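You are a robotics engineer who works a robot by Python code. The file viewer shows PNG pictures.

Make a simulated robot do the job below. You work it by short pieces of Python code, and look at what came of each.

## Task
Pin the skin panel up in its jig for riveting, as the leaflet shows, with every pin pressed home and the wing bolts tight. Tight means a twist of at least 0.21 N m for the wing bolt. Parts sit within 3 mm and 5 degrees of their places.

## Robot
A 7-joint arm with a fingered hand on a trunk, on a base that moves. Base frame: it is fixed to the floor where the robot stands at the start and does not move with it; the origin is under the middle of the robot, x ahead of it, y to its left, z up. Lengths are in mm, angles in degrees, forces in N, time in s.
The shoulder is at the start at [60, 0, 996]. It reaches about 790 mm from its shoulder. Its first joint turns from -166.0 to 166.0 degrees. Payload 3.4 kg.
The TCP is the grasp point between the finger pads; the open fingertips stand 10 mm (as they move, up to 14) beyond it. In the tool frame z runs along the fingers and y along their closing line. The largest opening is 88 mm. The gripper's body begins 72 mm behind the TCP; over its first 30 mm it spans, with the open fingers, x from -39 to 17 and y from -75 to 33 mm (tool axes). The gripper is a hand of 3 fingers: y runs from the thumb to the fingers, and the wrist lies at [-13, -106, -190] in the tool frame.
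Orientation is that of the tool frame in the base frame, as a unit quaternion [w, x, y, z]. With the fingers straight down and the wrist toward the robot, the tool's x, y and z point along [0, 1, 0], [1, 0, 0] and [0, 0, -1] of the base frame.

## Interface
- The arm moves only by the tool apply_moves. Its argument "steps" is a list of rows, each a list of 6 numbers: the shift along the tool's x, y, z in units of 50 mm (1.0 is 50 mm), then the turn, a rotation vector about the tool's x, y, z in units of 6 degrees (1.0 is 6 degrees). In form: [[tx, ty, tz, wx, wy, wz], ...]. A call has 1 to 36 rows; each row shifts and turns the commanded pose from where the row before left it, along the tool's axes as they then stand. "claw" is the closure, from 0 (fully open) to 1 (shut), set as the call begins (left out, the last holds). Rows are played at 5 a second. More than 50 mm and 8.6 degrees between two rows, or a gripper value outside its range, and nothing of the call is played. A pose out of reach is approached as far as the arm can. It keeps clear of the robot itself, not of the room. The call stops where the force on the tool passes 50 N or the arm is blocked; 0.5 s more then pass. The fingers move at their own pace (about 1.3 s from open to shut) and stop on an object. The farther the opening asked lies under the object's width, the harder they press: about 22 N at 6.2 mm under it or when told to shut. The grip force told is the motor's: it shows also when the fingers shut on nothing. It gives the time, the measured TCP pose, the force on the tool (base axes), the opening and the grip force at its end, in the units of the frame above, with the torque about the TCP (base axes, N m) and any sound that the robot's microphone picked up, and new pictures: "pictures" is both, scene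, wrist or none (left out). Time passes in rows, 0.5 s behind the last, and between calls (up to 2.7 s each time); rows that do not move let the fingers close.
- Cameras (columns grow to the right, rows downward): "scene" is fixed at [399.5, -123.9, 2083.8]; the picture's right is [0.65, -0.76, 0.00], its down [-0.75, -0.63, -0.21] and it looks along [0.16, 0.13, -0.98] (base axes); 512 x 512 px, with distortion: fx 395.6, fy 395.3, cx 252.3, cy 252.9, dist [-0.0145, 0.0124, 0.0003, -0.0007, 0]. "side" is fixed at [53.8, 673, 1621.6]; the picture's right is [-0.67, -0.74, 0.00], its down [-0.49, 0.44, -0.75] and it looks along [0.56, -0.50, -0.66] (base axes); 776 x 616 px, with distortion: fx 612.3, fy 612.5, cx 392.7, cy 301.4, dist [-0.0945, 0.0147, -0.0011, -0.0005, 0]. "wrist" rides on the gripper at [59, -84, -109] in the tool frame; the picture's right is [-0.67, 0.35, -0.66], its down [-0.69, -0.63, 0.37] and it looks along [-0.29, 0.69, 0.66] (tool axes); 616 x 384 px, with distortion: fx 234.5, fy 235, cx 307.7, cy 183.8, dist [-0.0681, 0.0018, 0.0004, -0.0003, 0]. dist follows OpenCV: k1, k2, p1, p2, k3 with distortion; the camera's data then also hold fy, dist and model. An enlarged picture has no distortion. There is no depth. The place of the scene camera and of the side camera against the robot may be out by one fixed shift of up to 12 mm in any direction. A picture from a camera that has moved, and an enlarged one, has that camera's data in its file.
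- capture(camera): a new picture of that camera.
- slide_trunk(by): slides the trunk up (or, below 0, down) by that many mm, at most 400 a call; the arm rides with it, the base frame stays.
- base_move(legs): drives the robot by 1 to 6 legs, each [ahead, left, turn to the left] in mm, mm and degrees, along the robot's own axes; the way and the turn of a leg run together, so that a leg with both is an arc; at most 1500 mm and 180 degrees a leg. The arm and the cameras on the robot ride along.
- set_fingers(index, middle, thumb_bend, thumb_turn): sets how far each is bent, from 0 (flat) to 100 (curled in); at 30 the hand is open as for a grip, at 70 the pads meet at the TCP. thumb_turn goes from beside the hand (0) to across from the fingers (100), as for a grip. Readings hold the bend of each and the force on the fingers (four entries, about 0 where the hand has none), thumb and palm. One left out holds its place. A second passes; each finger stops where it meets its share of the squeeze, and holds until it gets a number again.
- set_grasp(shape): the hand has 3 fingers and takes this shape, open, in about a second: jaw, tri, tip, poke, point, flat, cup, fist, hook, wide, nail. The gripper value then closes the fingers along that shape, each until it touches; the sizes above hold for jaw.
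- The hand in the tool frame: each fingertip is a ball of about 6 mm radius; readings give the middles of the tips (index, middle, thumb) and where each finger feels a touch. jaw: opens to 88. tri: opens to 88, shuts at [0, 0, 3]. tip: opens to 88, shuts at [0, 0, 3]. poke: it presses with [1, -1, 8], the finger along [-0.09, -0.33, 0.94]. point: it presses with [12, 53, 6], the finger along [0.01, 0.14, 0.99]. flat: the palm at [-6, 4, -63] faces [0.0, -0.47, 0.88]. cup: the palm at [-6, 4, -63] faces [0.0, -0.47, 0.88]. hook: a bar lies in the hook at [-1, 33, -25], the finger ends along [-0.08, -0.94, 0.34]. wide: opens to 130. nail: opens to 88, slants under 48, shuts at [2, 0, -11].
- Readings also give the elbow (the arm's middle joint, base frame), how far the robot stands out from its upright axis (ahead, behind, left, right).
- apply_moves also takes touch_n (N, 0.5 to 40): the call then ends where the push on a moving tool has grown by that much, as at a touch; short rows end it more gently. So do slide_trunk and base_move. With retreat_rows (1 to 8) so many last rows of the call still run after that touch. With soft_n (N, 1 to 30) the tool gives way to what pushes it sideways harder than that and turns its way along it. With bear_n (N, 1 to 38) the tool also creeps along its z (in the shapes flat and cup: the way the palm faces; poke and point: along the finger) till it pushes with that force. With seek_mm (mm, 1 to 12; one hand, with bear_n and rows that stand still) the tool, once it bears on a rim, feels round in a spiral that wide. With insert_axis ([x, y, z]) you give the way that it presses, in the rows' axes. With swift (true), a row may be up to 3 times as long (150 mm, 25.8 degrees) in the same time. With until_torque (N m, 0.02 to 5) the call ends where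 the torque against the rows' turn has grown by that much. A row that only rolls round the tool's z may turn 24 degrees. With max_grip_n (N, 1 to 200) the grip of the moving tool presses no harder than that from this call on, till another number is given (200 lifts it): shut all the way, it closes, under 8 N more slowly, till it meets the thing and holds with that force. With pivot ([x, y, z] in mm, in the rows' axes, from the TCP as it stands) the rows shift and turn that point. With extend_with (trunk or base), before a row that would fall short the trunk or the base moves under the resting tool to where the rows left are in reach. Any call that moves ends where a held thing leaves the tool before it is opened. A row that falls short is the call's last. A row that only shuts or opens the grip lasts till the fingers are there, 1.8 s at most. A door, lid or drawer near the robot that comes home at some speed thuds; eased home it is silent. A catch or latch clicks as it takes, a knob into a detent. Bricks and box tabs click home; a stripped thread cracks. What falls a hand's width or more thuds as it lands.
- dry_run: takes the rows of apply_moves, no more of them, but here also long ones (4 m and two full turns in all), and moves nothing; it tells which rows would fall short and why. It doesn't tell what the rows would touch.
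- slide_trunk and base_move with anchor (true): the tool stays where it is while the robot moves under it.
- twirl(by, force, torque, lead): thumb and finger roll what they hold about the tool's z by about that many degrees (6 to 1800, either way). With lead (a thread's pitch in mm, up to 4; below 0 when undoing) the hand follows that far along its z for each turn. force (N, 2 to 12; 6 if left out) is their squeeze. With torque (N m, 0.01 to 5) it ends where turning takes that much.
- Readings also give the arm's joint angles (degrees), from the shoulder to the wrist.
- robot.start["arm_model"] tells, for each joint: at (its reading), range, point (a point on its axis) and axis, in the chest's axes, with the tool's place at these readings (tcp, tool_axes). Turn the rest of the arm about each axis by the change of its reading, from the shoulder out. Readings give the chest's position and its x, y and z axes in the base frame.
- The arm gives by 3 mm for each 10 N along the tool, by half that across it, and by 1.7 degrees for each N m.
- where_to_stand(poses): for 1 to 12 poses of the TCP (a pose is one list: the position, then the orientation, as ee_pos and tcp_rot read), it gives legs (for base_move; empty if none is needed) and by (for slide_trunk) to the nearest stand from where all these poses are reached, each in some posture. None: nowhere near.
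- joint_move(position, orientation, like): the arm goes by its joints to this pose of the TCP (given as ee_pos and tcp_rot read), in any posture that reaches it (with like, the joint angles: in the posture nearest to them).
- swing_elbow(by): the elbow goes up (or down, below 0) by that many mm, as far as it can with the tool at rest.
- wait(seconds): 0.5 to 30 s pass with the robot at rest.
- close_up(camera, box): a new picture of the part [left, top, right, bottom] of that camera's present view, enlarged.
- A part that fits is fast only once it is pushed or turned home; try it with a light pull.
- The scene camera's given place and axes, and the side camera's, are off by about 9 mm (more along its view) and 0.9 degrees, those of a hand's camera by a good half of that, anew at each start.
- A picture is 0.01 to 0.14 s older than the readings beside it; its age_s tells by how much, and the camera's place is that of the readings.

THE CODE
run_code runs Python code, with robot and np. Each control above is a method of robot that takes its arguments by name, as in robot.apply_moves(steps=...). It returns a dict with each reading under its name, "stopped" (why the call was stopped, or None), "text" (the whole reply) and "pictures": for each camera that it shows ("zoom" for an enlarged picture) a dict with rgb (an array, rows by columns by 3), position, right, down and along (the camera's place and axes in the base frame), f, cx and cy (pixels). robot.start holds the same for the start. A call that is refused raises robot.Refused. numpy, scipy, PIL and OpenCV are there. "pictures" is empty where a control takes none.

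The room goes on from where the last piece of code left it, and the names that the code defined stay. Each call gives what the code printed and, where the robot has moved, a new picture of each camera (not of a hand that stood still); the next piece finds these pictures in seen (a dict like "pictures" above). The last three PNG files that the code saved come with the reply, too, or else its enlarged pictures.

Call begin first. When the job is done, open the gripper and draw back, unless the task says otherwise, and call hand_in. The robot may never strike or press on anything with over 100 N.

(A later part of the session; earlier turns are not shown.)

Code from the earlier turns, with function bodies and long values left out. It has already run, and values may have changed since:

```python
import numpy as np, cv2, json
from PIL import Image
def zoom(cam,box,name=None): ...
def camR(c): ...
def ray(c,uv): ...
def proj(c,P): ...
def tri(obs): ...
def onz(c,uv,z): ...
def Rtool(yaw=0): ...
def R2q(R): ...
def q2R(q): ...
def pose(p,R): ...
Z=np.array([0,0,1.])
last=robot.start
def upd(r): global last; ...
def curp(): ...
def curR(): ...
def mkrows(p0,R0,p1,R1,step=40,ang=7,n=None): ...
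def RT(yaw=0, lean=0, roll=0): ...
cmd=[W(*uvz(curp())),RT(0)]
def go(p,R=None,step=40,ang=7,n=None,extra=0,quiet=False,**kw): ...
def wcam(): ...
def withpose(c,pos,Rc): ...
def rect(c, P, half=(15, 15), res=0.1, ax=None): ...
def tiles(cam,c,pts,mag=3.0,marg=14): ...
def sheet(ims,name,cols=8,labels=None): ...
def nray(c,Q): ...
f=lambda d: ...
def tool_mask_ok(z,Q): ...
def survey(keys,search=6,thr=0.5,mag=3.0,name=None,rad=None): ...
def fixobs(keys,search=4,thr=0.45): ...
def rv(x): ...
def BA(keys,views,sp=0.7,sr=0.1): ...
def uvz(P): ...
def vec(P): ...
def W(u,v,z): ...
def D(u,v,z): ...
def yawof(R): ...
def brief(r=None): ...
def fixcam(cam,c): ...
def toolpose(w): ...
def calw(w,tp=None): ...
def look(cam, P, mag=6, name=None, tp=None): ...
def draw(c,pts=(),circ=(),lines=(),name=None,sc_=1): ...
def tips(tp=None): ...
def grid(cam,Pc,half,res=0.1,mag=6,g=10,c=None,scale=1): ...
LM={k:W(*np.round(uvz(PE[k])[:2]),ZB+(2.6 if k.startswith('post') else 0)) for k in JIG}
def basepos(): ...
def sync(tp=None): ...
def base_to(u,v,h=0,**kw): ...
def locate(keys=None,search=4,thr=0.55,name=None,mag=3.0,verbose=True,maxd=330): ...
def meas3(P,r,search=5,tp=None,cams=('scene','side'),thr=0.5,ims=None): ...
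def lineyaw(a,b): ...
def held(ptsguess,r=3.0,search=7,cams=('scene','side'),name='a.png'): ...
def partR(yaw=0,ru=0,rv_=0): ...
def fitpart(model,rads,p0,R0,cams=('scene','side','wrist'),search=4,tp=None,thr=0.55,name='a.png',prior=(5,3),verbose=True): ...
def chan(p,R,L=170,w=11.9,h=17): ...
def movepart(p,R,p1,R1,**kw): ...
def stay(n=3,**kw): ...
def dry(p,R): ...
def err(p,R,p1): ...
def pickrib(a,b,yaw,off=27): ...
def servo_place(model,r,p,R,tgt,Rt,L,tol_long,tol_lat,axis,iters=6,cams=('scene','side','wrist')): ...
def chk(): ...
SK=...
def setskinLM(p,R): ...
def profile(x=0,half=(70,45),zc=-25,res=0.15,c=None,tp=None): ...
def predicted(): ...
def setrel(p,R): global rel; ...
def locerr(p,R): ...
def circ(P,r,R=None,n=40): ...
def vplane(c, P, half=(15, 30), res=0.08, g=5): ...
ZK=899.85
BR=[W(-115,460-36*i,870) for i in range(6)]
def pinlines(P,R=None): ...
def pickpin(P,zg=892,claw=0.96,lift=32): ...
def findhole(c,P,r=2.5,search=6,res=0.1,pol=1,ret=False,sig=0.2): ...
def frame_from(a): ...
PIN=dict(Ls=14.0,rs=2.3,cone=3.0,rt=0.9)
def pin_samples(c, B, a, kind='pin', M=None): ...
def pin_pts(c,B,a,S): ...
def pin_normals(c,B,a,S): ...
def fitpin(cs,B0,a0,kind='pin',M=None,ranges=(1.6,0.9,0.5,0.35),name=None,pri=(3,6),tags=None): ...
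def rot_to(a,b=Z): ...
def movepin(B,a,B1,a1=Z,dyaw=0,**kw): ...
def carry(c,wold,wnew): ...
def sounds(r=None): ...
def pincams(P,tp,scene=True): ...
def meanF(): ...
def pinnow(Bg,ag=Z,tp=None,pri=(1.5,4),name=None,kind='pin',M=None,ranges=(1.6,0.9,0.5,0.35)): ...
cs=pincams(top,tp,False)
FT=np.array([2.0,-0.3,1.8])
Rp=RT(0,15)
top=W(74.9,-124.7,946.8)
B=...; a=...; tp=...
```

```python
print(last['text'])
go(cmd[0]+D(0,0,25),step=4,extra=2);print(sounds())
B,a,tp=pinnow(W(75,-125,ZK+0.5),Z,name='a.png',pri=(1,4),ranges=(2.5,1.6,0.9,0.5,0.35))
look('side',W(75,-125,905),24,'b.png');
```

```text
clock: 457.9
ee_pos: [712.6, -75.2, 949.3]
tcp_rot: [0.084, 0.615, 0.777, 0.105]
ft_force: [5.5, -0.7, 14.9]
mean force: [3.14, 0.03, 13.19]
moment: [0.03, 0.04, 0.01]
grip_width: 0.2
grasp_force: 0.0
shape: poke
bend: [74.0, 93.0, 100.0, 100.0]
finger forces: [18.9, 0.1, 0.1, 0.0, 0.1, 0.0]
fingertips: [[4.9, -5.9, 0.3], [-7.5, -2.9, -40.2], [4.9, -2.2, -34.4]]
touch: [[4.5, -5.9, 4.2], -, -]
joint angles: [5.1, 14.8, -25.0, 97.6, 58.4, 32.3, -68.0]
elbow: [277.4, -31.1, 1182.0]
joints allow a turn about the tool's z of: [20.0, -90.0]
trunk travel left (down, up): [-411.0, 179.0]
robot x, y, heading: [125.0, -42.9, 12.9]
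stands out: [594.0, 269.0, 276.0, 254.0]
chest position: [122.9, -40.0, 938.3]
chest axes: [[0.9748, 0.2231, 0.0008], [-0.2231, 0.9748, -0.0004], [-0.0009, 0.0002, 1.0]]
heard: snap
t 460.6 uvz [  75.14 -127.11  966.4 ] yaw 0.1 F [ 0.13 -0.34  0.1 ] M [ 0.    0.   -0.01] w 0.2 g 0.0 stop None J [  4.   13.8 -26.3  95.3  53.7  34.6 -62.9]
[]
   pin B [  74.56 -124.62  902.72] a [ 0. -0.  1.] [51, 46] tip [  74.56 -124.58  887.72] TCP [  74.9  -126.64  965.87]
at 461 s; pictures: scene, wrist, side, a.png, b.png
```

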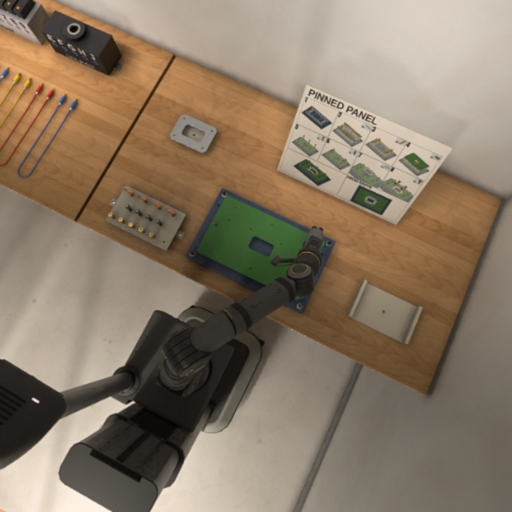

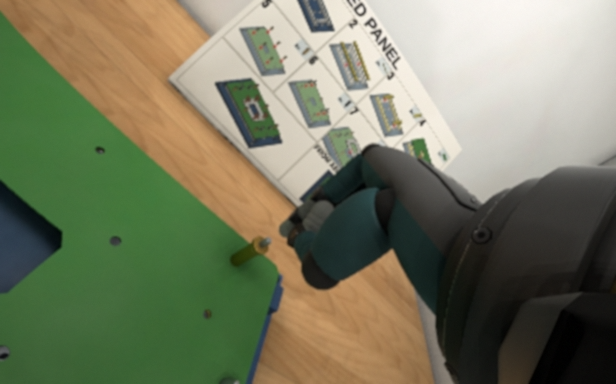

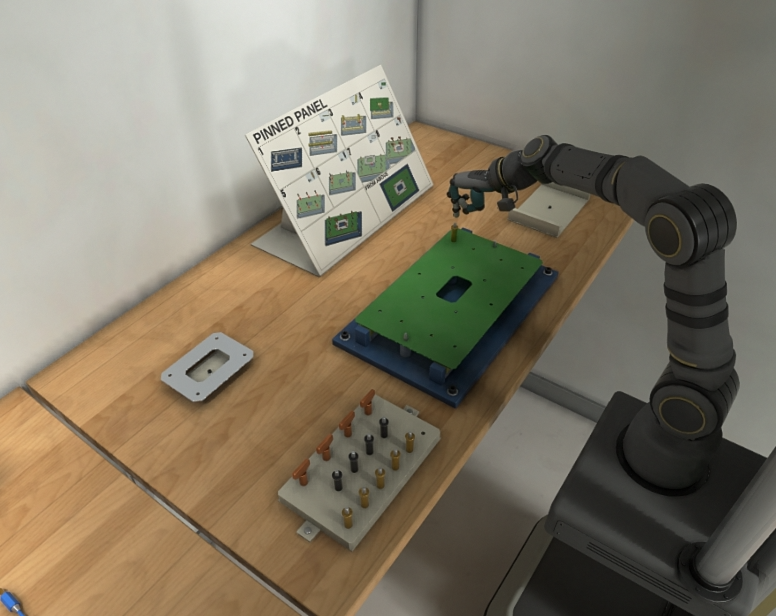

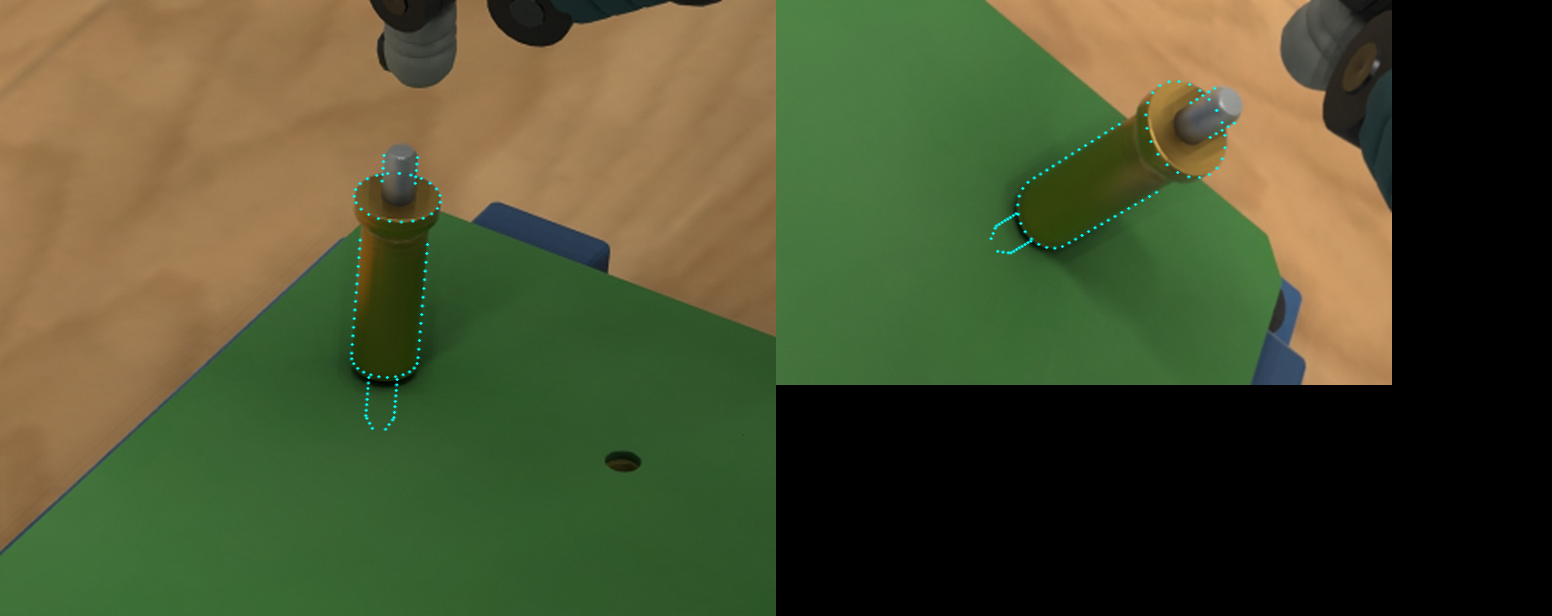

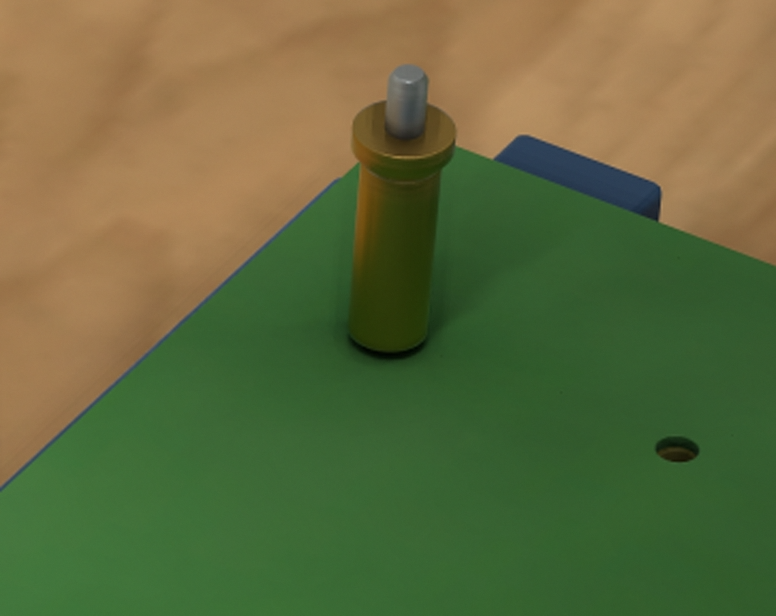

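```python
p,R,_=fitpart(SK,2.7,W(0,0,ZK),partR(),cams=('scene','side'),search=2,name=None)
Rp=RT(0,27)
top=W(75,-125,uvz(B)[2]+41)
sync(tp)
go(top+D(0,0,6+4)-Rp@FT,Rp,step=3,ang=3,extra=3)
tp=locate();print(last['fingertips'][0],uvz(tp[0]+tp[1]@FT));sync(tp)
go(top+D(0,0,6-2)-Rp@FT,Rp,step=2,extra=2)
for i in range(9):
    r=go(cmd[0]-D(0,0,2),n=2,extra=3,quiet=True);print(meanF(),sounds(),last['finger forces'],last['fingertips'][0],r['stopped'])
    B,a,tp=pinnow(B-D(0,0,0.3),Z,name='a.png',pri=(1,2))
    if r['stopped'] or meanF()[2]>20 or abs(last['fingertips'][0][1])>5: break
```

```text
part n 22 uvz [ -0.27  -0.47 899.75] yaw,ru,rv [ 0.01 -0.11  0.04] maxres mm 0.14
t 462.3 uvz [  73.71 -127.49  953.8 ] yaw -0.1 F [-0.1   0.02 -0.3 ] M [ 0.01  0.02 -0.01] w 0.2 g 0.0 stop None J [ 11.   10.6 -19.6 107.3  88.6  29.1 -99.3]
locate n 3 uvz [  74.5 -127.4  955. ] yaw -0.11 corr [ 0.09 -0.04  0.53] [ 0.33  0.44 -0.01] maxres 0.6
[1.8, -1.7, 1.2] [  75.04 -125.39  953.27]
t 463.4 uvz [  74.82 -126.72  951.6 ] yaw 0.1 F [0.65 0.57 0.4 ] M [-0.01  0.02  0.02] w 0.2 g 0.1 stop None J [  11.1   10.8  -19.3  108.1   91.2   28.7 -102.4]
[-0.15  0.33  3.32] [] [3.5, 0.1, 0.0, 0.1, 0.1, 0.1] [2.1, 0.7, 3.1] None
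   pin B [  74.46 -124.4   902.56] a [ 0.02 -0.01  1.  ] [43, 49] tip [  74.2  -124.18  887.56] TCP [  73.75 -127.19  949.15]
[ 0.06 -0.16  6.18] [] [6.9, 0.0, 0.0, 0.1, 0.1, 0.1] [2.1, 0.1, 1.7] None
   pin B [  74.09 -124.47  902.3 ] a [-0.01 -0.02  1.  ] [44, 45] tip [  74.19 -124.24  887.3 ] TCP [  73.42 -126.97  949.  ]
[0.25 0.09 9.73] [] [7.9, 0.0, 0.0, 0.0, 0.1, 0.1] [0.8, 2.9, 3.3] None
   pin B [  75.1  -124.78  901.8 ] a [ 0.02 -0.01  1.  ] [46, 54] tip [  74.83 -124.56  886.8 ] TCP [  73.1  -126.96  947.56]
[-0.01  0.02 10.65] [] [11.9, 0.1, 0.1, 0.0, 0.0, 0.1] [2.4, 1.2, 2.7] None
   pin B [  74.49 -124.45  901.  ] a [ 0.01 -0.01  1.  ] [48, 51] tip [  74.38 -124.29  886.  ] TCP [  73.28 -126.77  946.44]
[ 1.05 -0.15 14.48] [] [14.4, 0.0, 0.0, 0.0, 0.1, 0.1] [2.2, -1.0, 3.3] None
   pin B [  74.52 -124.49  900.98] a [-0.01 -0.01  1.  ] [49, 51] tip [  74.6  -124.4   885.98] TCP [  73.16 -126.44  946.69]
[ 0.4  -0.16 18.04] [] [17.8, 0.0, 0.1, 0.0, 0.0, 0.0] [1.7, 0.9, 3.1] None
   pin B [  74.49 -124.42  900.89] a [ 0.01 -0.01  1.  ] [50, 54] tip [  74.37 -124.29  885.89] TCP [  72.72 -126.25  946.29]
[ 0.09 -0.15 21.56] [] [21.9, 0.1, 0.1, 0.0, 0.0, 0.0] [0.7, 3.3, 3.2] None
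   pin B [  74.59 -124.53  900.86] a [ 0.01 -0.01  1.  ] [44, 51] tip [  74.42 -124.38  885.87] TCP [  72.31 -126.48  945.68]
at 473 s; pictures: scene, wrist, side, a.png
```

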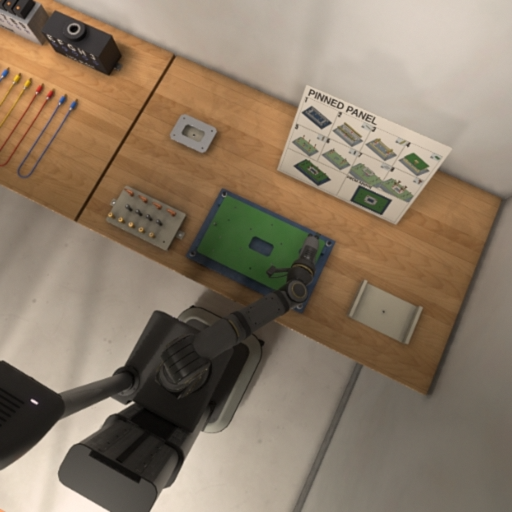

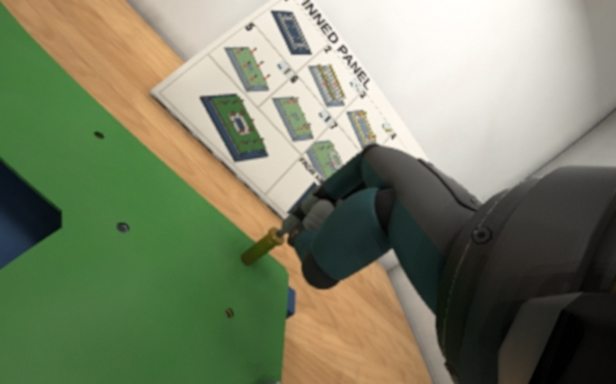

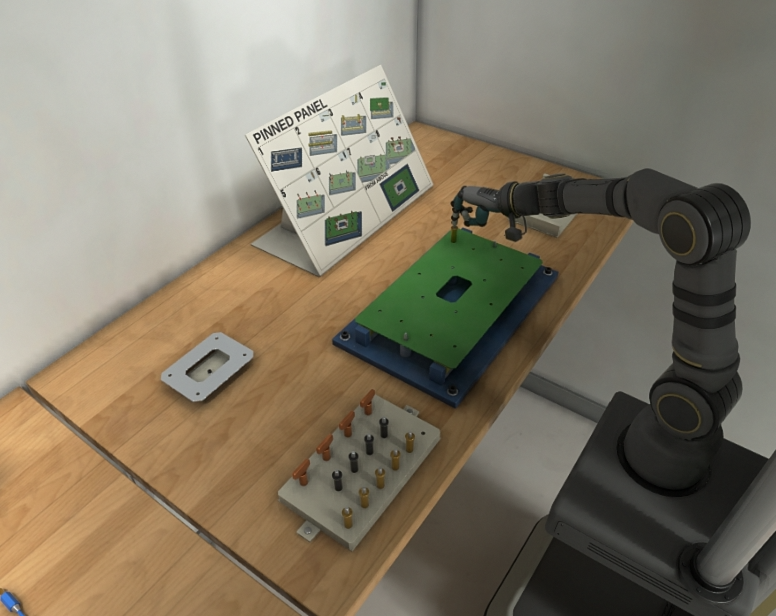

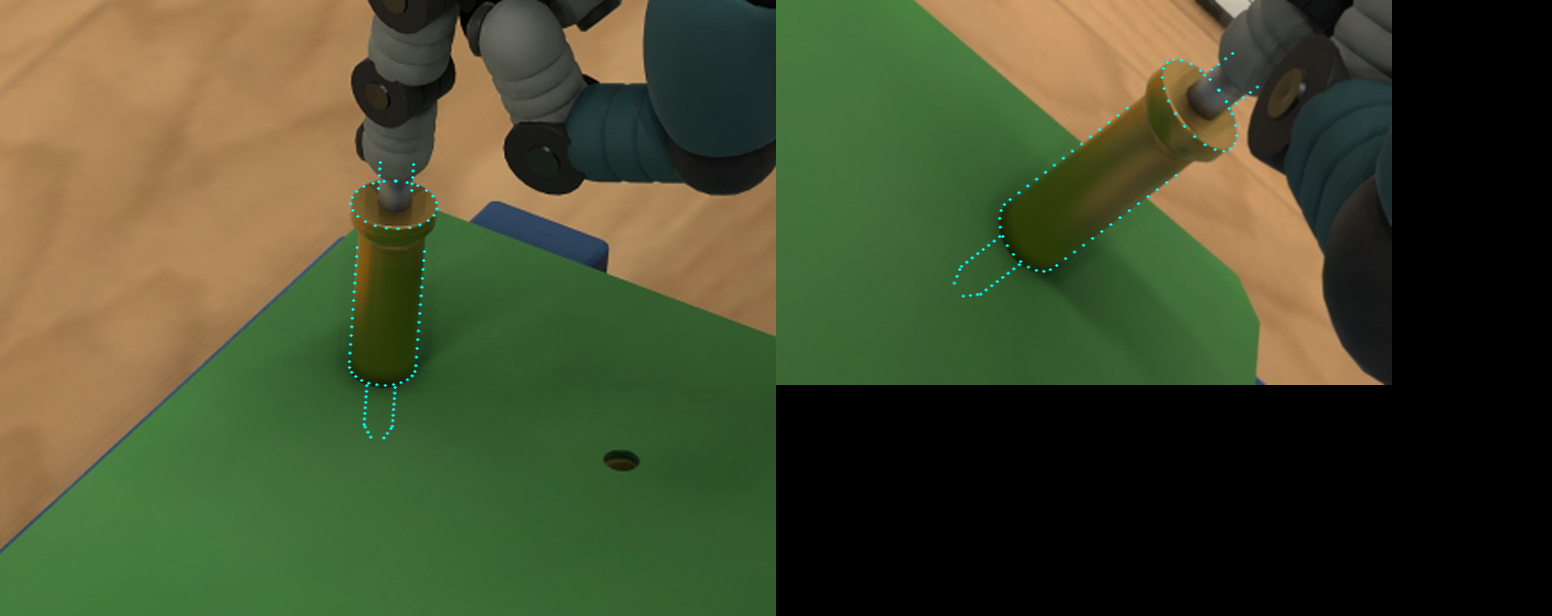

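```python
go(cmd[0]+D(0,0,35),step=5,extra=2);print(sounds())
B,a,tp=pinnow(W(75,-125,ZK+0.5),Z,name='a.png',pri=(1,2))
z=look('side',W(75,-125,905),24);draw(z,lines=[circ(W(75,-125,ZK),5.5),circ(W(75,-125,ZK+32),7)],name='b.png');
```

```text
t 475.6 uvz [  73.03 -126.92  970.5 ] yaw 0.0 F [ 0.19 -0.05 -0.5 ] M [0.04 0.01 0.02] w 0.2 g 0.0 stop None J [ 10.7   9.1 -19.8 106.2  84.3  28.7 -95.1]
[]
   pin B [  74.45 -124.38  901.17] a [ 0.   -0.01  1.  ] [50, 48] tip [  74.44 -124.2   886.17] TCP [  73.74 -127.07  970.13]
at 476 s; pictures: scene, wrist, side, a.png, b.png
```

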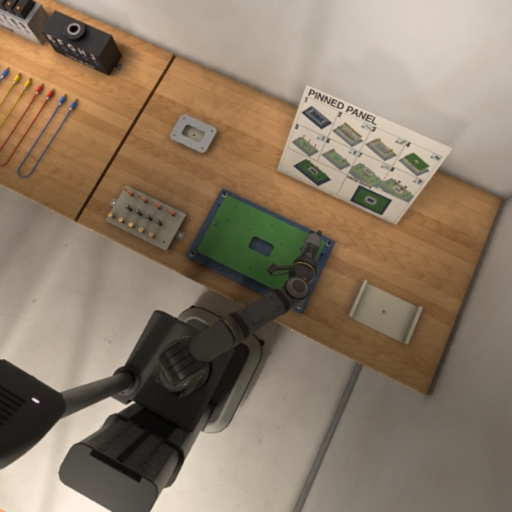

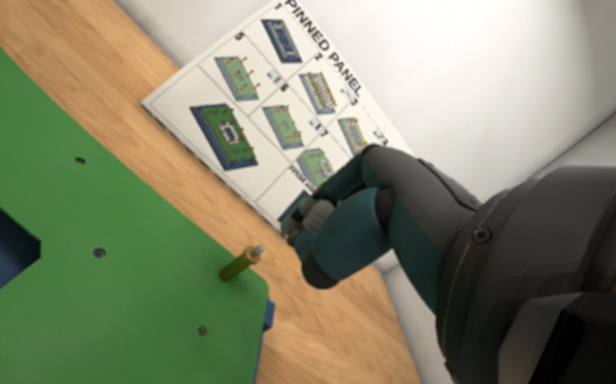

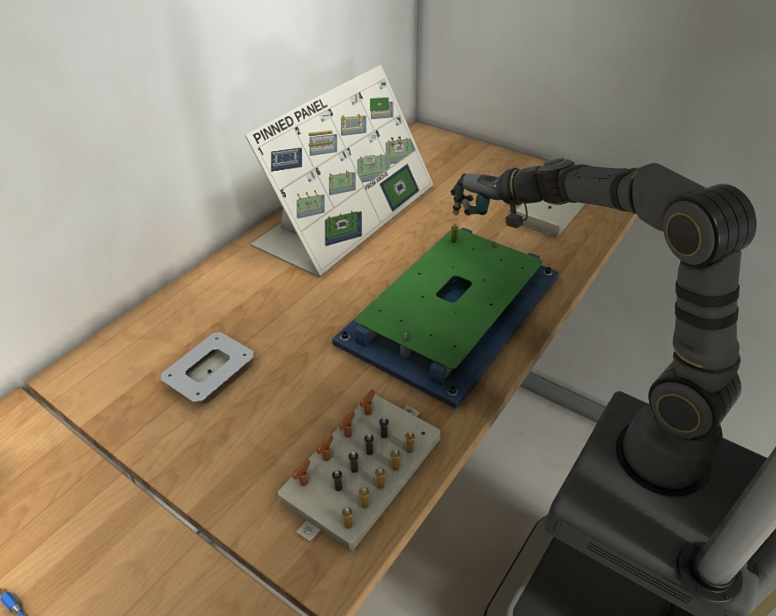

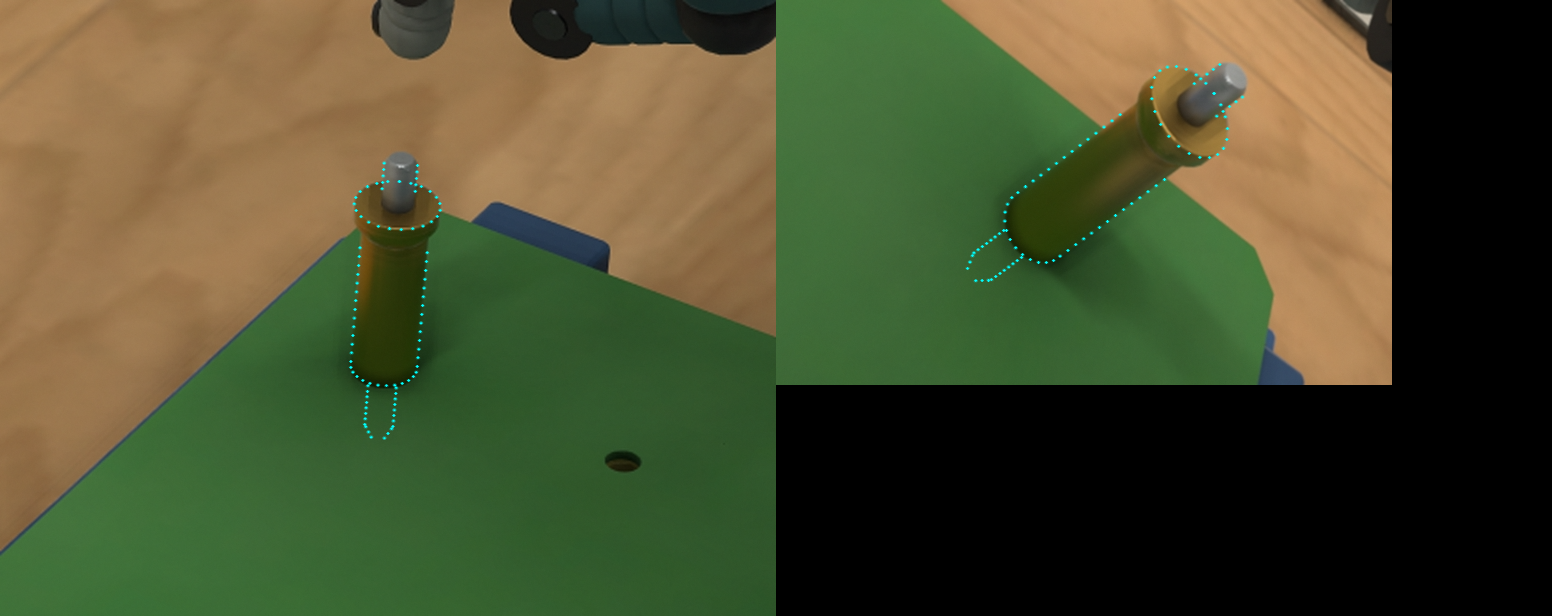

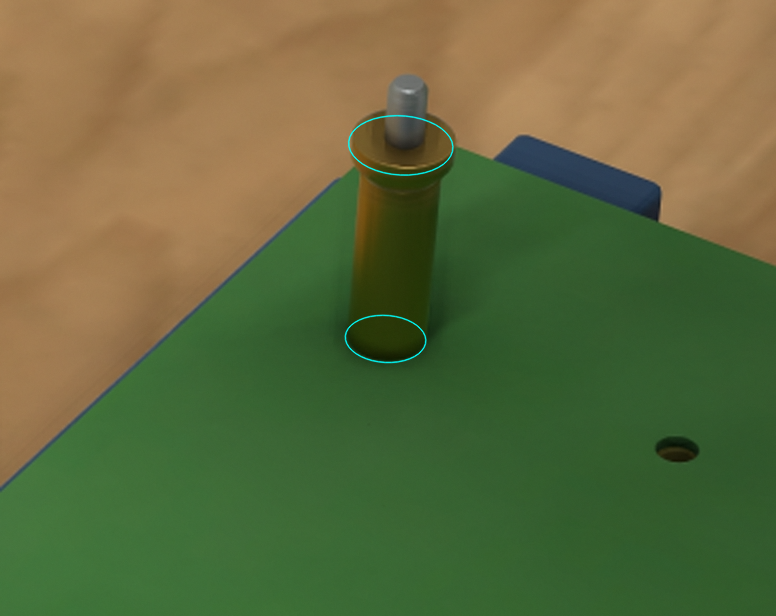

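```python
def dropLM(u,v):
    for k in list(LM):
        q=uvz(LM[k])
        if abs(q[0]-u)<2 and abs(q[1]-v)<2: LM.pop(k)
setskinLM(W(-0.2,-0.3,ZK),partR());dropLM(75,-125)
SAFE=1000
def travel(p,R=None,zs=SAFE):
    R=RT(0) if R is None else R
    c=cmd[0].copy()
    if c[2]<zs-1: go(np.array([c[0],c[1],zs]),step=20,quiet=True)
    go(np.array([p[0],p[1],zs]),R,step=35,ang=6,quiet=True)
def fetch(P,zg=892):
    if last['shape']!='tri': upd(robot.set_grasp(shape='tri'))
    g=uvz(P)
    stay(1,claw=0.77,quiet=True)
    travel(W(g[0]-1.2,g[1],SAFE))
    go(W(g[0]-1.2,g[1],928),RT(0),step=15,extra=2,quiet=True)
    w=wcam();tp=toolpose(w)
    Bm,am,inl,outs=fitpin([look('wrist',P+20*Z,5.5,tp=tp)],P,Z,pri=(1.0,0.2),tags=('body','collar','plunger'))
    off=Bm-P;print('   rack offset',vec(off),inl)
    if inl[0]<25 or np.linalg.norm(off)>2.5: off=np.zeros(3)
    sync((tp[0]-off,tp[1]))
    go(W(g[0]-1.2,g[1],922),RT(0),step=3,extra=1,quiet=True)
    r=go(W(g[0]-1.2,g[1],zg),RT(0),step=4,touch_n=2.5,quiet=True)
    if r['stopped']: raise Exception('touch on the way down')
    stay(6,claw=0.96,max_grip_n=10);print('   ',last['fingertips'],last['finger forces'])
    r=go(cmd[0]+D(0,0,24),step=3,touch_n=8,quiet=True)
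    if r['stopped']: raise Exception('stuck')
    if last['finger forces'][4]<1: raise Exception('no thumb force')
def setpin(u,v,yaw=0,name='a.png',M=None):
    Hh=W(u,v,ZK);R=RT(yaw)
    Ls=(M or PIN)['Ls']
    T0=Hh+Z*(Ls+8+22)-R[:,1]*1.2
    travel(T0,R)
    go(T0,R,step=12,extra=3,quiet=True)
    if last['finger forces'][4]<1: raise Exception('no thumb force')
    tp=locate(verbose=False);sync(tp)
    B,a,tp=pinnow(tp[0]+tp[1]@np.array([0,1.2,22]),Z,tp=tp,name=name,ranges=(2.5,1.6,0.9,0.5,0.35),M=M)
    for i in range(5):
        Bt=Hh+Z*(Ls+2)
        if np.linalg.norm(B-Bt)>12 or a[2]<0.97: raise Exception('pin off')
        movepin(B,a,Bt,step=2,ang=1,extra=2,quiet=True)
        B,a,tp=pinnow(Bt,Z,name=name,M=M)
        e=(B-Ls*a-Hh)
        if np.hypot(e[0],e[1])<0.7 and a[2]>np.cos(np.radians(2.5)): break
    else: raise Exception('not aligned')
    e[2]=0
    r=go(cmd[0]-0.6*e-Z*(B[2]-Ls-ZK+6),step=1,touch_n=6,extra=2,quiet=True);print('   ',meanF(),r['stopped'],last['finger forces'])
    dropLM(u,v)
    B,a,tp=pinnow(Hh+Z*(Ls-5),Z,name=name,M=M)
    if B[2]-Ls>ZK-3 or a[2]<np.cos(np.radians(5)): raise Exception('not in')
    e=B+a*20-Hh;e[2]=0
    r=go(cmd[0]-0.7*e-Z*7,step=1,touch_n=8,extra=2,quiet=True);print('   ',meanF(),r['stopped'],last['finger forces'],sounds())
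    B,a,tp=pinnow(Hh+Z*(Ls-8.3),Z,name=name,M=M)
    if B[2]-Ls>ZK-6: raise Exception('shallow')
    stay(4,claw=0.77,quiet=True)
    go(cmd[0]+D(0,0,48),step=8,quiet=True)
    return B
travel(W(0,100,SAFE))
fetch(BR[4])
PB={}
PB[(75,0)]=setpin(75,0)
```

```text
rack offset [ 0.25  0.03 -0.2 ] [56]
t 490.1 uvz [-116.51  315.31  891.  ] yaw 0.0 F [ 0.13 -0.34  1.  ] M [ 0.02 -0.01 -0.01] w 6.5 g 10.1 stop None J [-19.7   2.2  32.6 116.  -43.1  45.7  78.2]
    [[8.0, 7.3, 3.0], [-7.4, 7.9, 2.9], [0.2, -7.6, 1.1]] [4.2, 5.6, 0.0, 0.0, 8.4, 0.0]
   pin B [ 74.62   0.08 924.76] a [0.03 0.01 1.  ] [58, 51] tip [ 74.22  -0.12 909.77] TCP [ 73.21   0.23 945.05]
   pin B [ 74.73  -0.13 916.49] a [ 0.01 -0.01  1.  ] [53, 54] tip [ 74.59  -0.05 901.5 ] TCP [ 73.27  -0.38 936.71]
    [ 0.22 -0.08  3.45] None [4.1, 4.7, 0.0, 0.1, 6.6, 0.0]
   pin B [ 74.42   0.17 911.17] a [-0.01 -0.01  1.  ] [59, 54] tip [ 74.59   0.35 896.17] TCP [ 73.13  -0.6  930.01]
    [0.38 0.06 6.36] None [5.7, 7.5, 0.0, 0.0, 8.4, 0.1] []
   pin B [ 74.55  -0.03 906.78] a [ 0.   -0.02  1.  ] [53, 49] tip [ 74.55   0.33 891.78] TCP [ 73.42  -0.91 924.53]
at 511 s; pictures: scene, wrist, side, a.png
```

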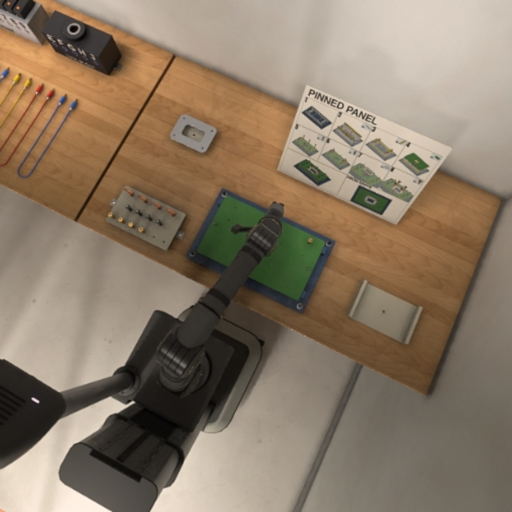

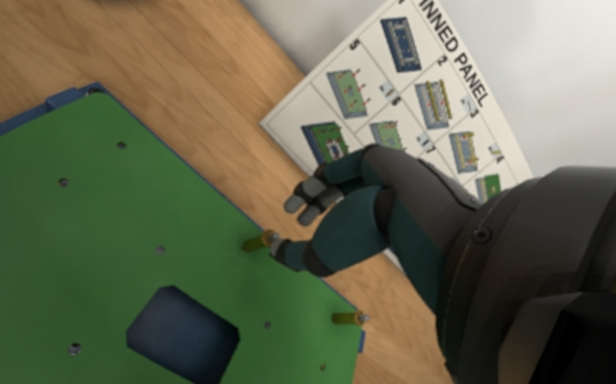

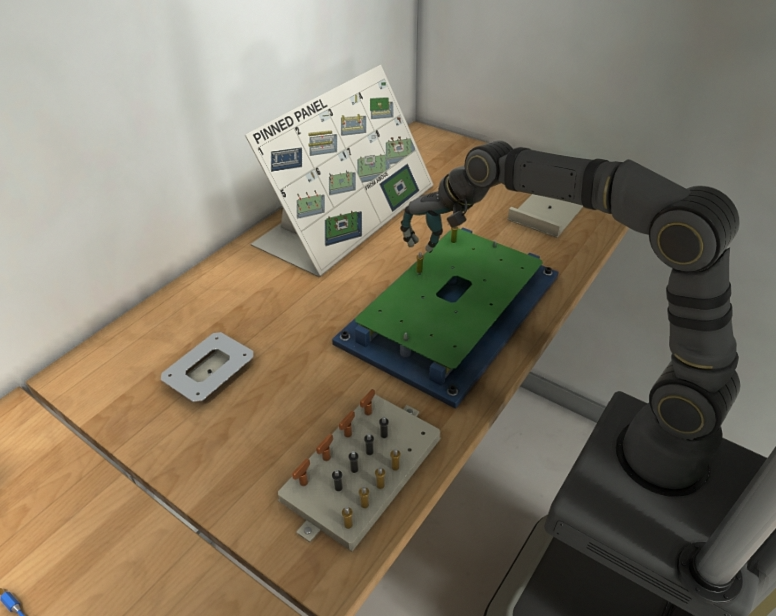

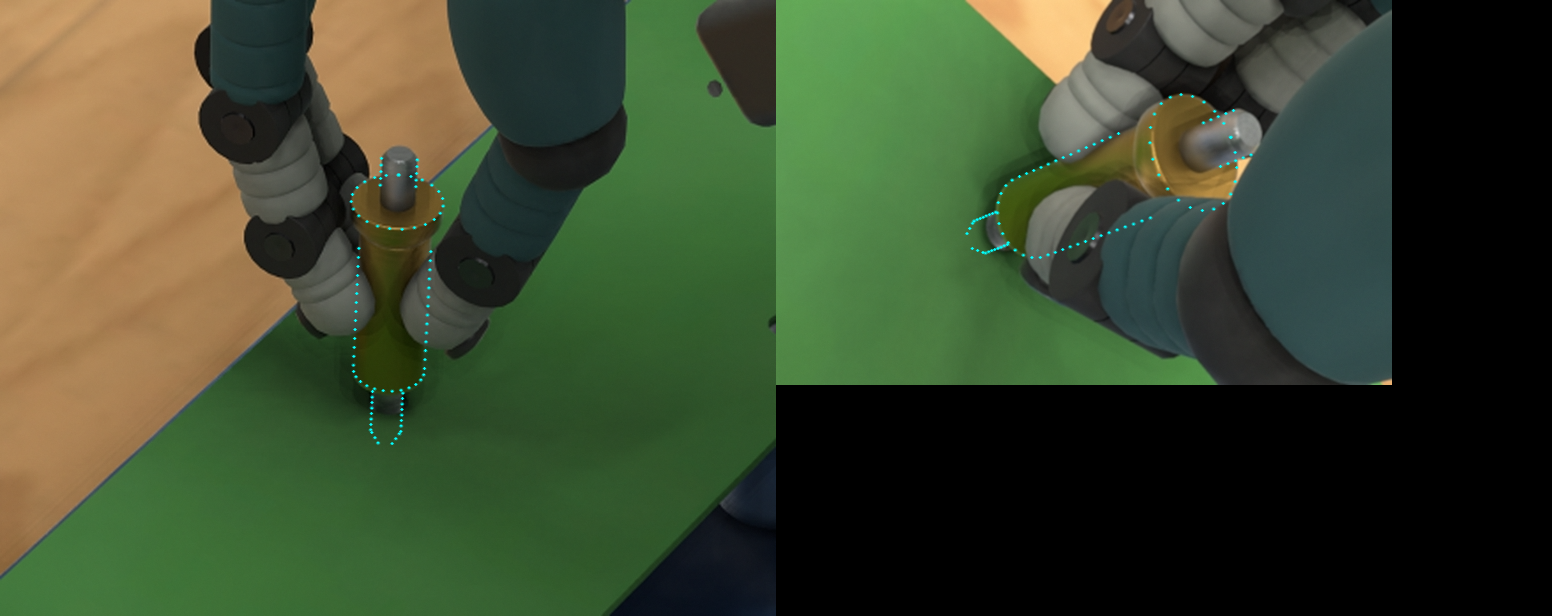

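```python
def press(u,v,B=None,yaw=0,fmax=20,name='b.png',M=None):
    Hh=W(u,v,ZK);Rp=RT(yaw,27)
    if last['shape']!='poke':
        if cmd[0][2]<965: go(cmd[0]+D(0,0,970-cmd[0][2]),step=10,quiet=True)
        upd(robot.set_grasp(shape='poke'))
    zB=ZK+7 if B is None else B[2]
    top=W(u,v,zB+41)
    T0=top+D(0,0,6+6)-Rp@FT
    if np.linalg.norm((T0-cmd[0])[:2])>15: travel(T0,Rp,zs=990)
    else: go(np.array([T0[0],T0[1],max(975,cmd[0][2])]),Rp,step=15,ang=5,quiet=True)
    go(T0,Rp,step=8,ang=4,extra=3,quiet=True)
    B,a,tp=pinnow(W(u,v,zB),Z,pri=(1.5,2),M=M);sync(tp)
    top=W(u,v,B[2]+41)+0.5*(a-Z)*41
    go(top+D(0,0,6+1)-Rp@FT,Rp,step=2,extra=1,quiet=True)
    heard=[]
    r=go(cmd[0]-D(0,0,28),step=1,touch_n=fmax,quiet=True);heard+=[sounds()];print('   press',r['stopped'] and r['stopped'][:18],vec(last['ft_force']),last['finger forces'][0],last['fingertips'][0],heard,'J',last['joint angles'])
    go(cmd[0]+D(0,0,30),step=6,extra=2,quiet=True)
    B,a,tp=pinnow(W(u,v,ZK+1),Z,pri=(1.5,2),name=name,M=M);sync(tp)
    return B
press(75,0,PB[(75,0)])
```

```text
pin B [ 75.1   -0.41 906.34] a [ 0.01 -0.04  1.  ] [68, 54] tip [ 74.92   0.19 891.35] TCP [ 74.11  -3.02 960.81]
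   press stopped in row 28: [4.06 2.85 5.8 ] 8.4 [2.6, -1.3, 2.4] [{'heard': 'snap'}] J [10.9, 2.7, 1.7, 119.9, 128.6, 11.2, -133.1]
   pin B [ 74.88  -0.1  901.33] a [ 0.   -0.02  1.  ] [57, 58] tip [ 74.86   0.22 886.33] TCP [ 74.8   -2.85 966.7 ]
at 525 s; pictures: scene, wrist, side, b.png
```

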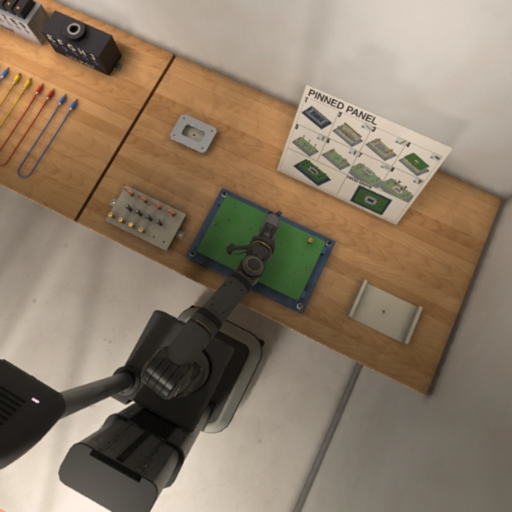

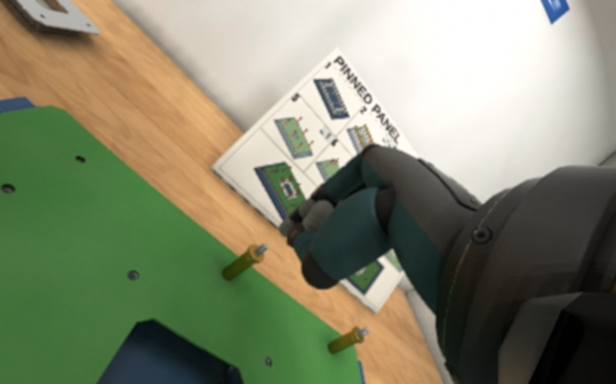

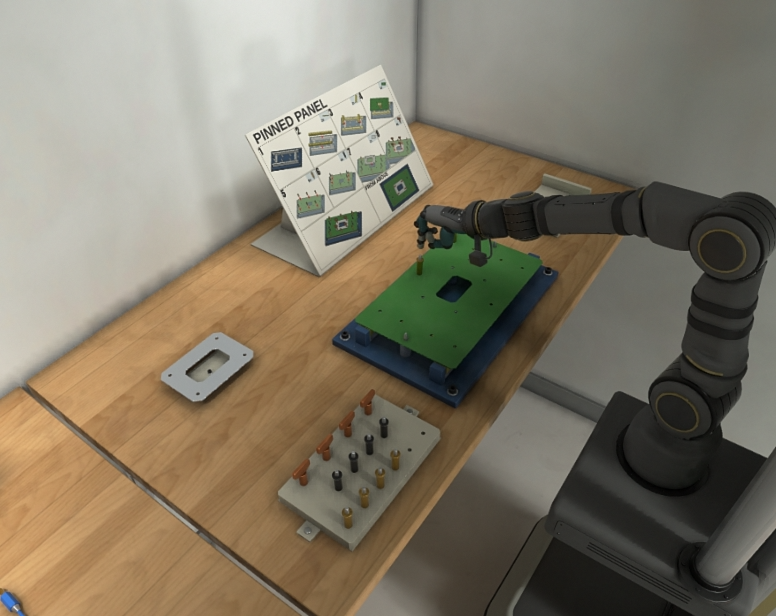

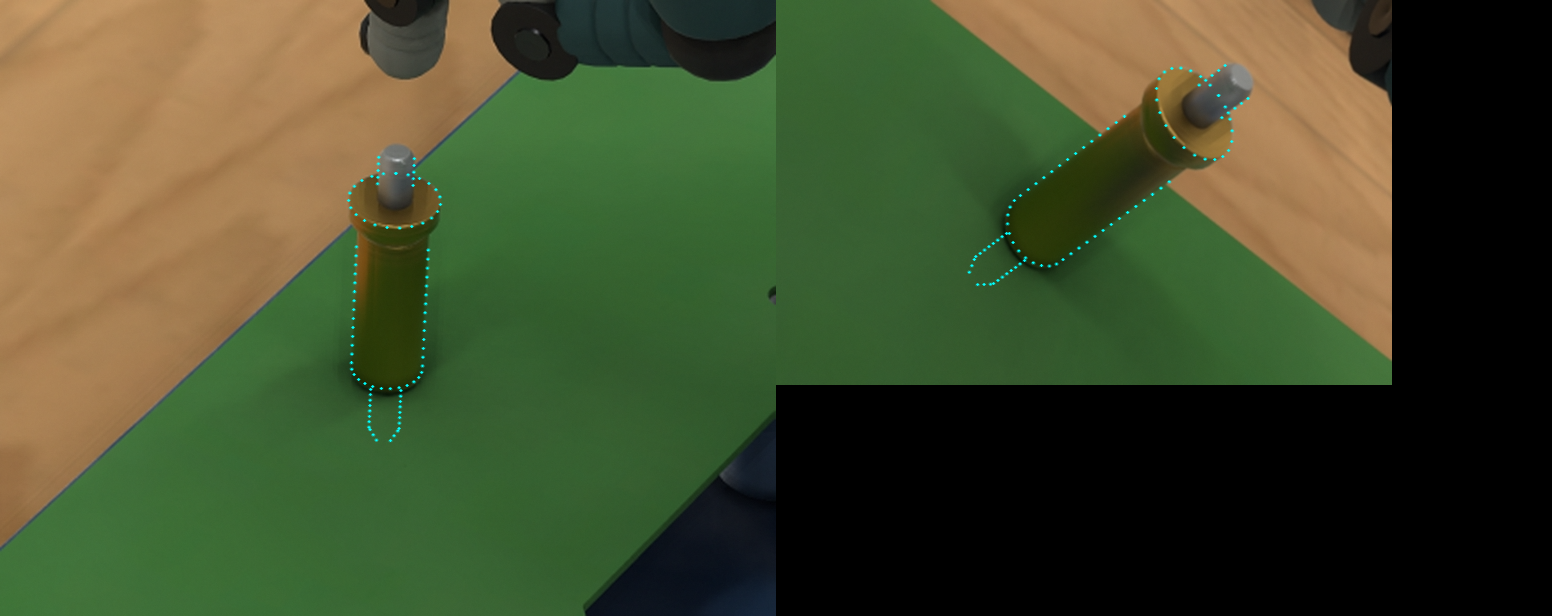

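```python
def autoyaw(u,v):
    bu,bv,_=basepos();h=np.degrees(np.arctan2(v-bv,u-bu-60))
    return h-38 if h>-12 else min(h+38,25)
def press(u,v,B=None,yaw=None,fmax=20,name='b.png',M=None):
    yaw=autoyaw(u,v) if yaw is None else yaw
    Hh=W(u,v,ZK);Rp=RT(yaw,27)
    if last['shape']!='poke':
        if cmd[0][2]<965: go(cmd[0]+D(0,0,970-cmd[0][2]),step=10,quiet=True)
        upd(robot.set_grasp(shape='poke'))
    zB=ZK+7 if B is None else B[2]
    top=W(u,v,zB+41)
    T0=top+D(0,0,6+6)-Rp@FT
    if np.linalg.norm((T0-cmd[0])[:2])>15: travel(T0,Rp,zs=990)
    else: go(np.array([T0[0],T0[1],max(975,cmd[0][2])]),Rp,step=15,ang=5,quiet=True)
    go(T0,Rp,step=8,ang=4,extra=3,quiet=True)
    if np.linalg.norm(curp()-cmd[0])>4: raise Exception('short')
    B,a,tp=pinnow(W(u,v,zB),Z,pri=(1.5,2),M=M);sync(tp)
    top=W(u,v,B[2]+41)+0.5*(a-Z)*41
    go(top+D(0,0,6+1)-Rp@FT,Rp,step=2,extra=1,quiet=True)
    log=[];z0=cmd[0][2]
    r=go(cmd[0]-D(0,0,7),step=1.4,extra=2,quiet=True);log.append((round(meanF()[2],1),sounds()))
    while meanF()[2]<fmax and z0-cmd[0][2]<30 and not r['stopped']:
        r=go(cmd[0]-D(0,0,2.5),n=2,extra=2,quiet=True);log.append((round(meanF()[2],1),sounds()))
        if np.hypot(*meanF()[:2])>6 or (meanF()[2]<2 and z0-cmd[0][2]>14): print('   side force or slip');break
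    print('   press',[(float(f),s.get('heard') if s else '') for f,s in log],meanF(),last['fingertips'][0],'J',last['joint angles'][4:])
    go(cmd[0]+D(0,0,35),step=6,extra=2,quiet=True)
    B,a,tp=pinnow(W(u,v,ZK+1),Z,pri=(1.5,2),name=name,M=M);sync(tp)
    return B
press(75,0,W(75,0,901.3))
```

```text
pin B [ 74.08   1.69 901.51] a [ 0.02 -0.07  1.  ] [28, 42] tip [ 73.82   2.7  886.55] TCP [ 72.6   -1.02 955.5 ]
   press [(4.7, ''), (8.2, ''), (12.4, ''), (17.4, ''), (22.3, '')] [ 0.34  1.15 22.26] [1.9, 0.8, 3.2] J [62.7, 32.6, 9.2]
   pin B [ 75.04  -0.06 900.05] a [ 0.01 -0.03  1.  ] [31, 59] tip [ 74.95   0.32 885.06] TCP [ 72.76  -2.12 970.4 ]
at 539 s; pictures: scene, wrist, side, b.png
```

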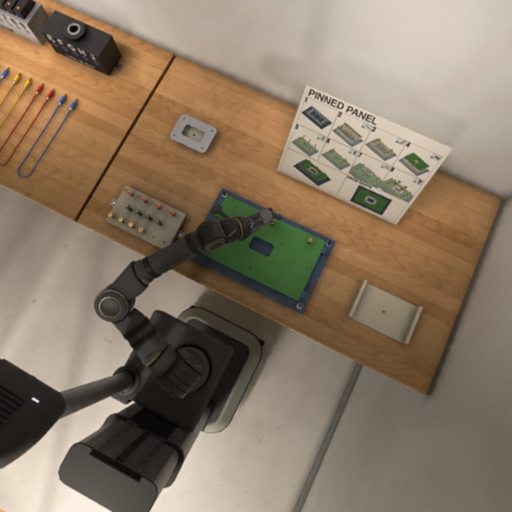

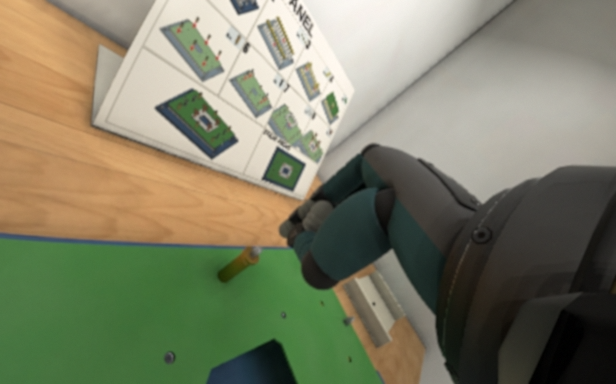

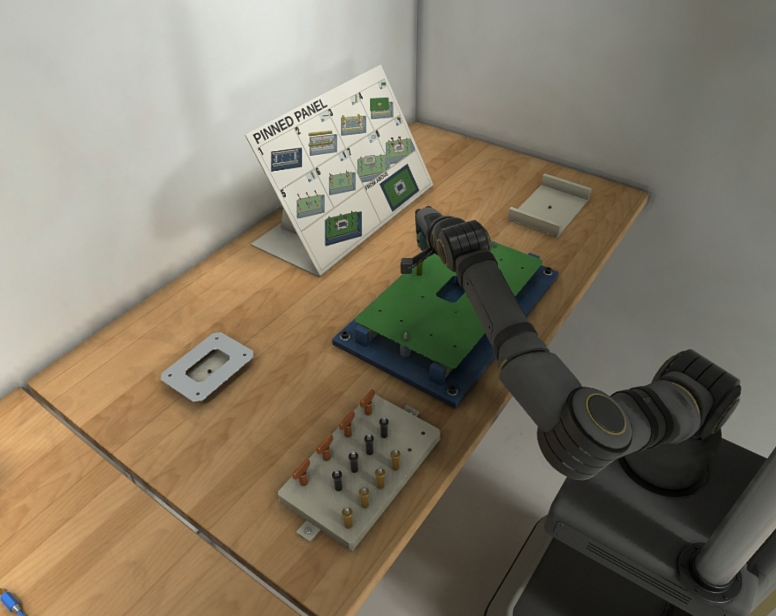

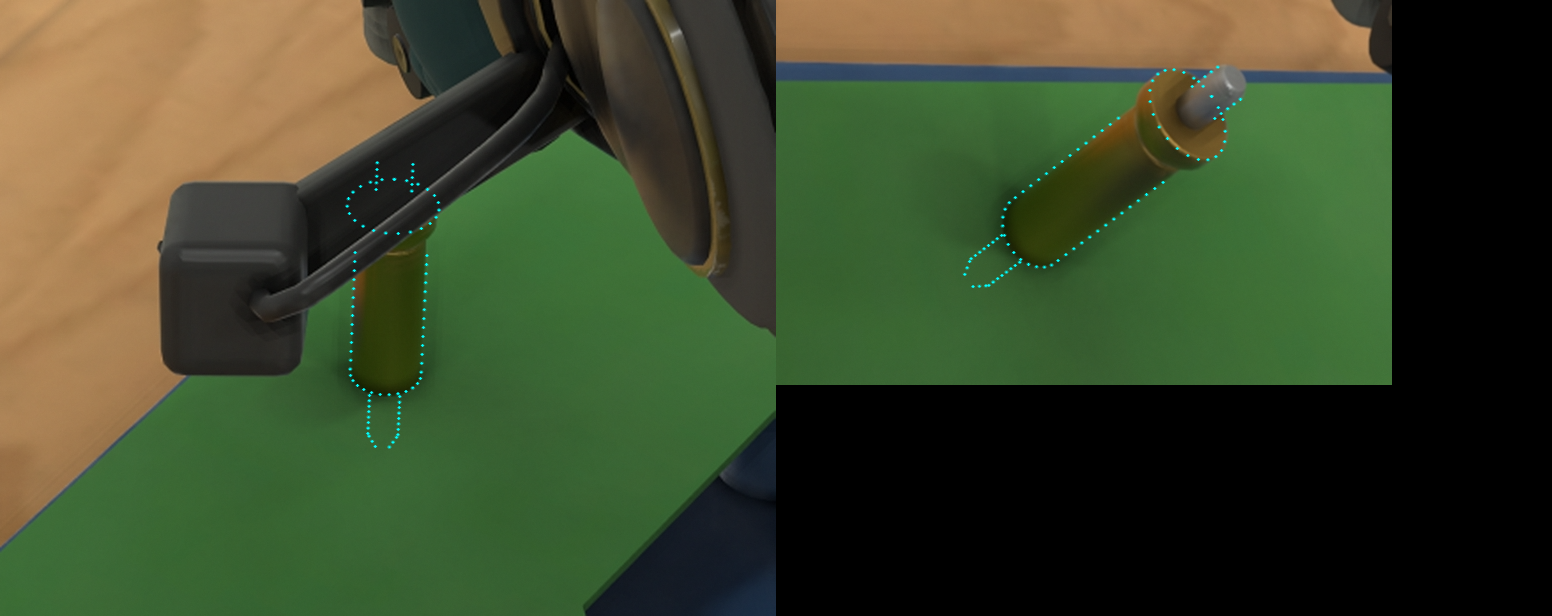

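```python
def autoyaw(u,v):
    bu,bv,_=basepos();h=np.degrees(np.arctan2(v-bv,u-bu-60))
    return h+30
def elbowup():
    e=uvz(last['elbow']);zc=last['chest position'][2]
    if e[2]<zc+190:
        r=upd(robot.swing_elbow(by=200));print('   elbow',e,'->',uvz(last['elbow']))
print(uvz(last['elbow']))
travel(W(20,60,SAFE));elbowup();brief()
fetch(BR[3])
B=setpin(75,125)
press(75,125,B);print(uvz(last['elbow']))
```

```text
[-332.54  266.29 1027.3 ]
t 542.7 uvz [  20.85   60.36 1000.1 ] yaw 0.2 F [0.09 0.8  0.  ] M [0. 0. 0.] w 0.0 g 0.1 stop None J [ -78.2   36.7 -104.7   98.5   55.1   59.9  -34.2]
   rack offset [-0.79  0.33  1.88] [56]
t 554.6 uvz [-118.62  352.27  893.1 ] yaw 0.2 F [ 1.27 -0.3   0.3 ] M [-0.03  0.01 -0.01] w 5.9 g 6.0 stop None J [-110.5   93.2 -119.3  107.5   82.7   82.1    1.6]
    [[7.0, 6.0, 2.9], [-8.8, 9.2, 3.3], [-0.4, -8.1, 2.1]] [2.2, 3.2, 0.0, 0.0, 4.5, 0.0]
   pin B [ 75.15 125.04 923.78] a [ 0.01 -0.03  1.  ] [67, 45] tip [ 75.07 125.41 908.79] TCP [ 74.   126.08 945.45]
   pin B [ 75.03 125.83 916.94] a [ 0.01 -0.    1.  ] [51, 46] tip [ 74.91 125.87 901.94] TCP [ 74.04 127.33 938.62]
   pin B [ 75.11 124.08 917.35] a [-0.  0.  1.] [64, 48] tip [ 75.14 124.08 902.35] TCP [ 73.91 125.66 938.96]
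   pin B [ 75.03 124.66 916.29] a [-0.01  0.    1.  ] [64, 43] tip [ 75.13 124.62 901.29] TCP [ 73.47 126.51 938.11]
    [-0.1   0.18  2.71] None [2.3, 4.4, 0.1, 0.0, 4.7, 0.1]
   pin B [ 74.84 125.48 910.92] a [-0.    0.03  1.  ] [64, 50] tip [ 74.85 125.05 895.92] TCP [ 73.4  127.81 931.76]
    [0.14 0.04 5.63] None [4.1, 5.8, 0.0, 0.0, 5.5, 0.0] []
   pin B [ 74.87 125.06 906.84] a [ 0.02 -0.01  1.  ] [55, 40] tip [ 74.64 125.28 891.84] TCP [ 73.69 125.97 926.07]
   pin B [ 75.25 124.78 906.67] a [ 0.01 -0.01  1.  ] [68, 65] tip [ 75.09 124.92 891.68] TCP [ 76.87 124.33 961.89]
   press [(5.9, ''), (9.7, ''), (12.6, ''), (9.9, 'snap'), (15.0, ''), (19.7, ''), (23.5, '')] [-1.74 -1.02 23.52] [1.2, 3.9, 3.0] J [116.4, 79.5, -98.6]
   pin B [ 75.14 124.92 900.4 ] a [ 0.01 -0.    1.  ] [50, 51] tip [ 75.05 124.93 885.4 ] TCP [ 75.19 122.27 970.02]
[-299.92  187.34 1114.9 ]
at 591 s; pictures: scene, wrist, side, a.png, b.png
```

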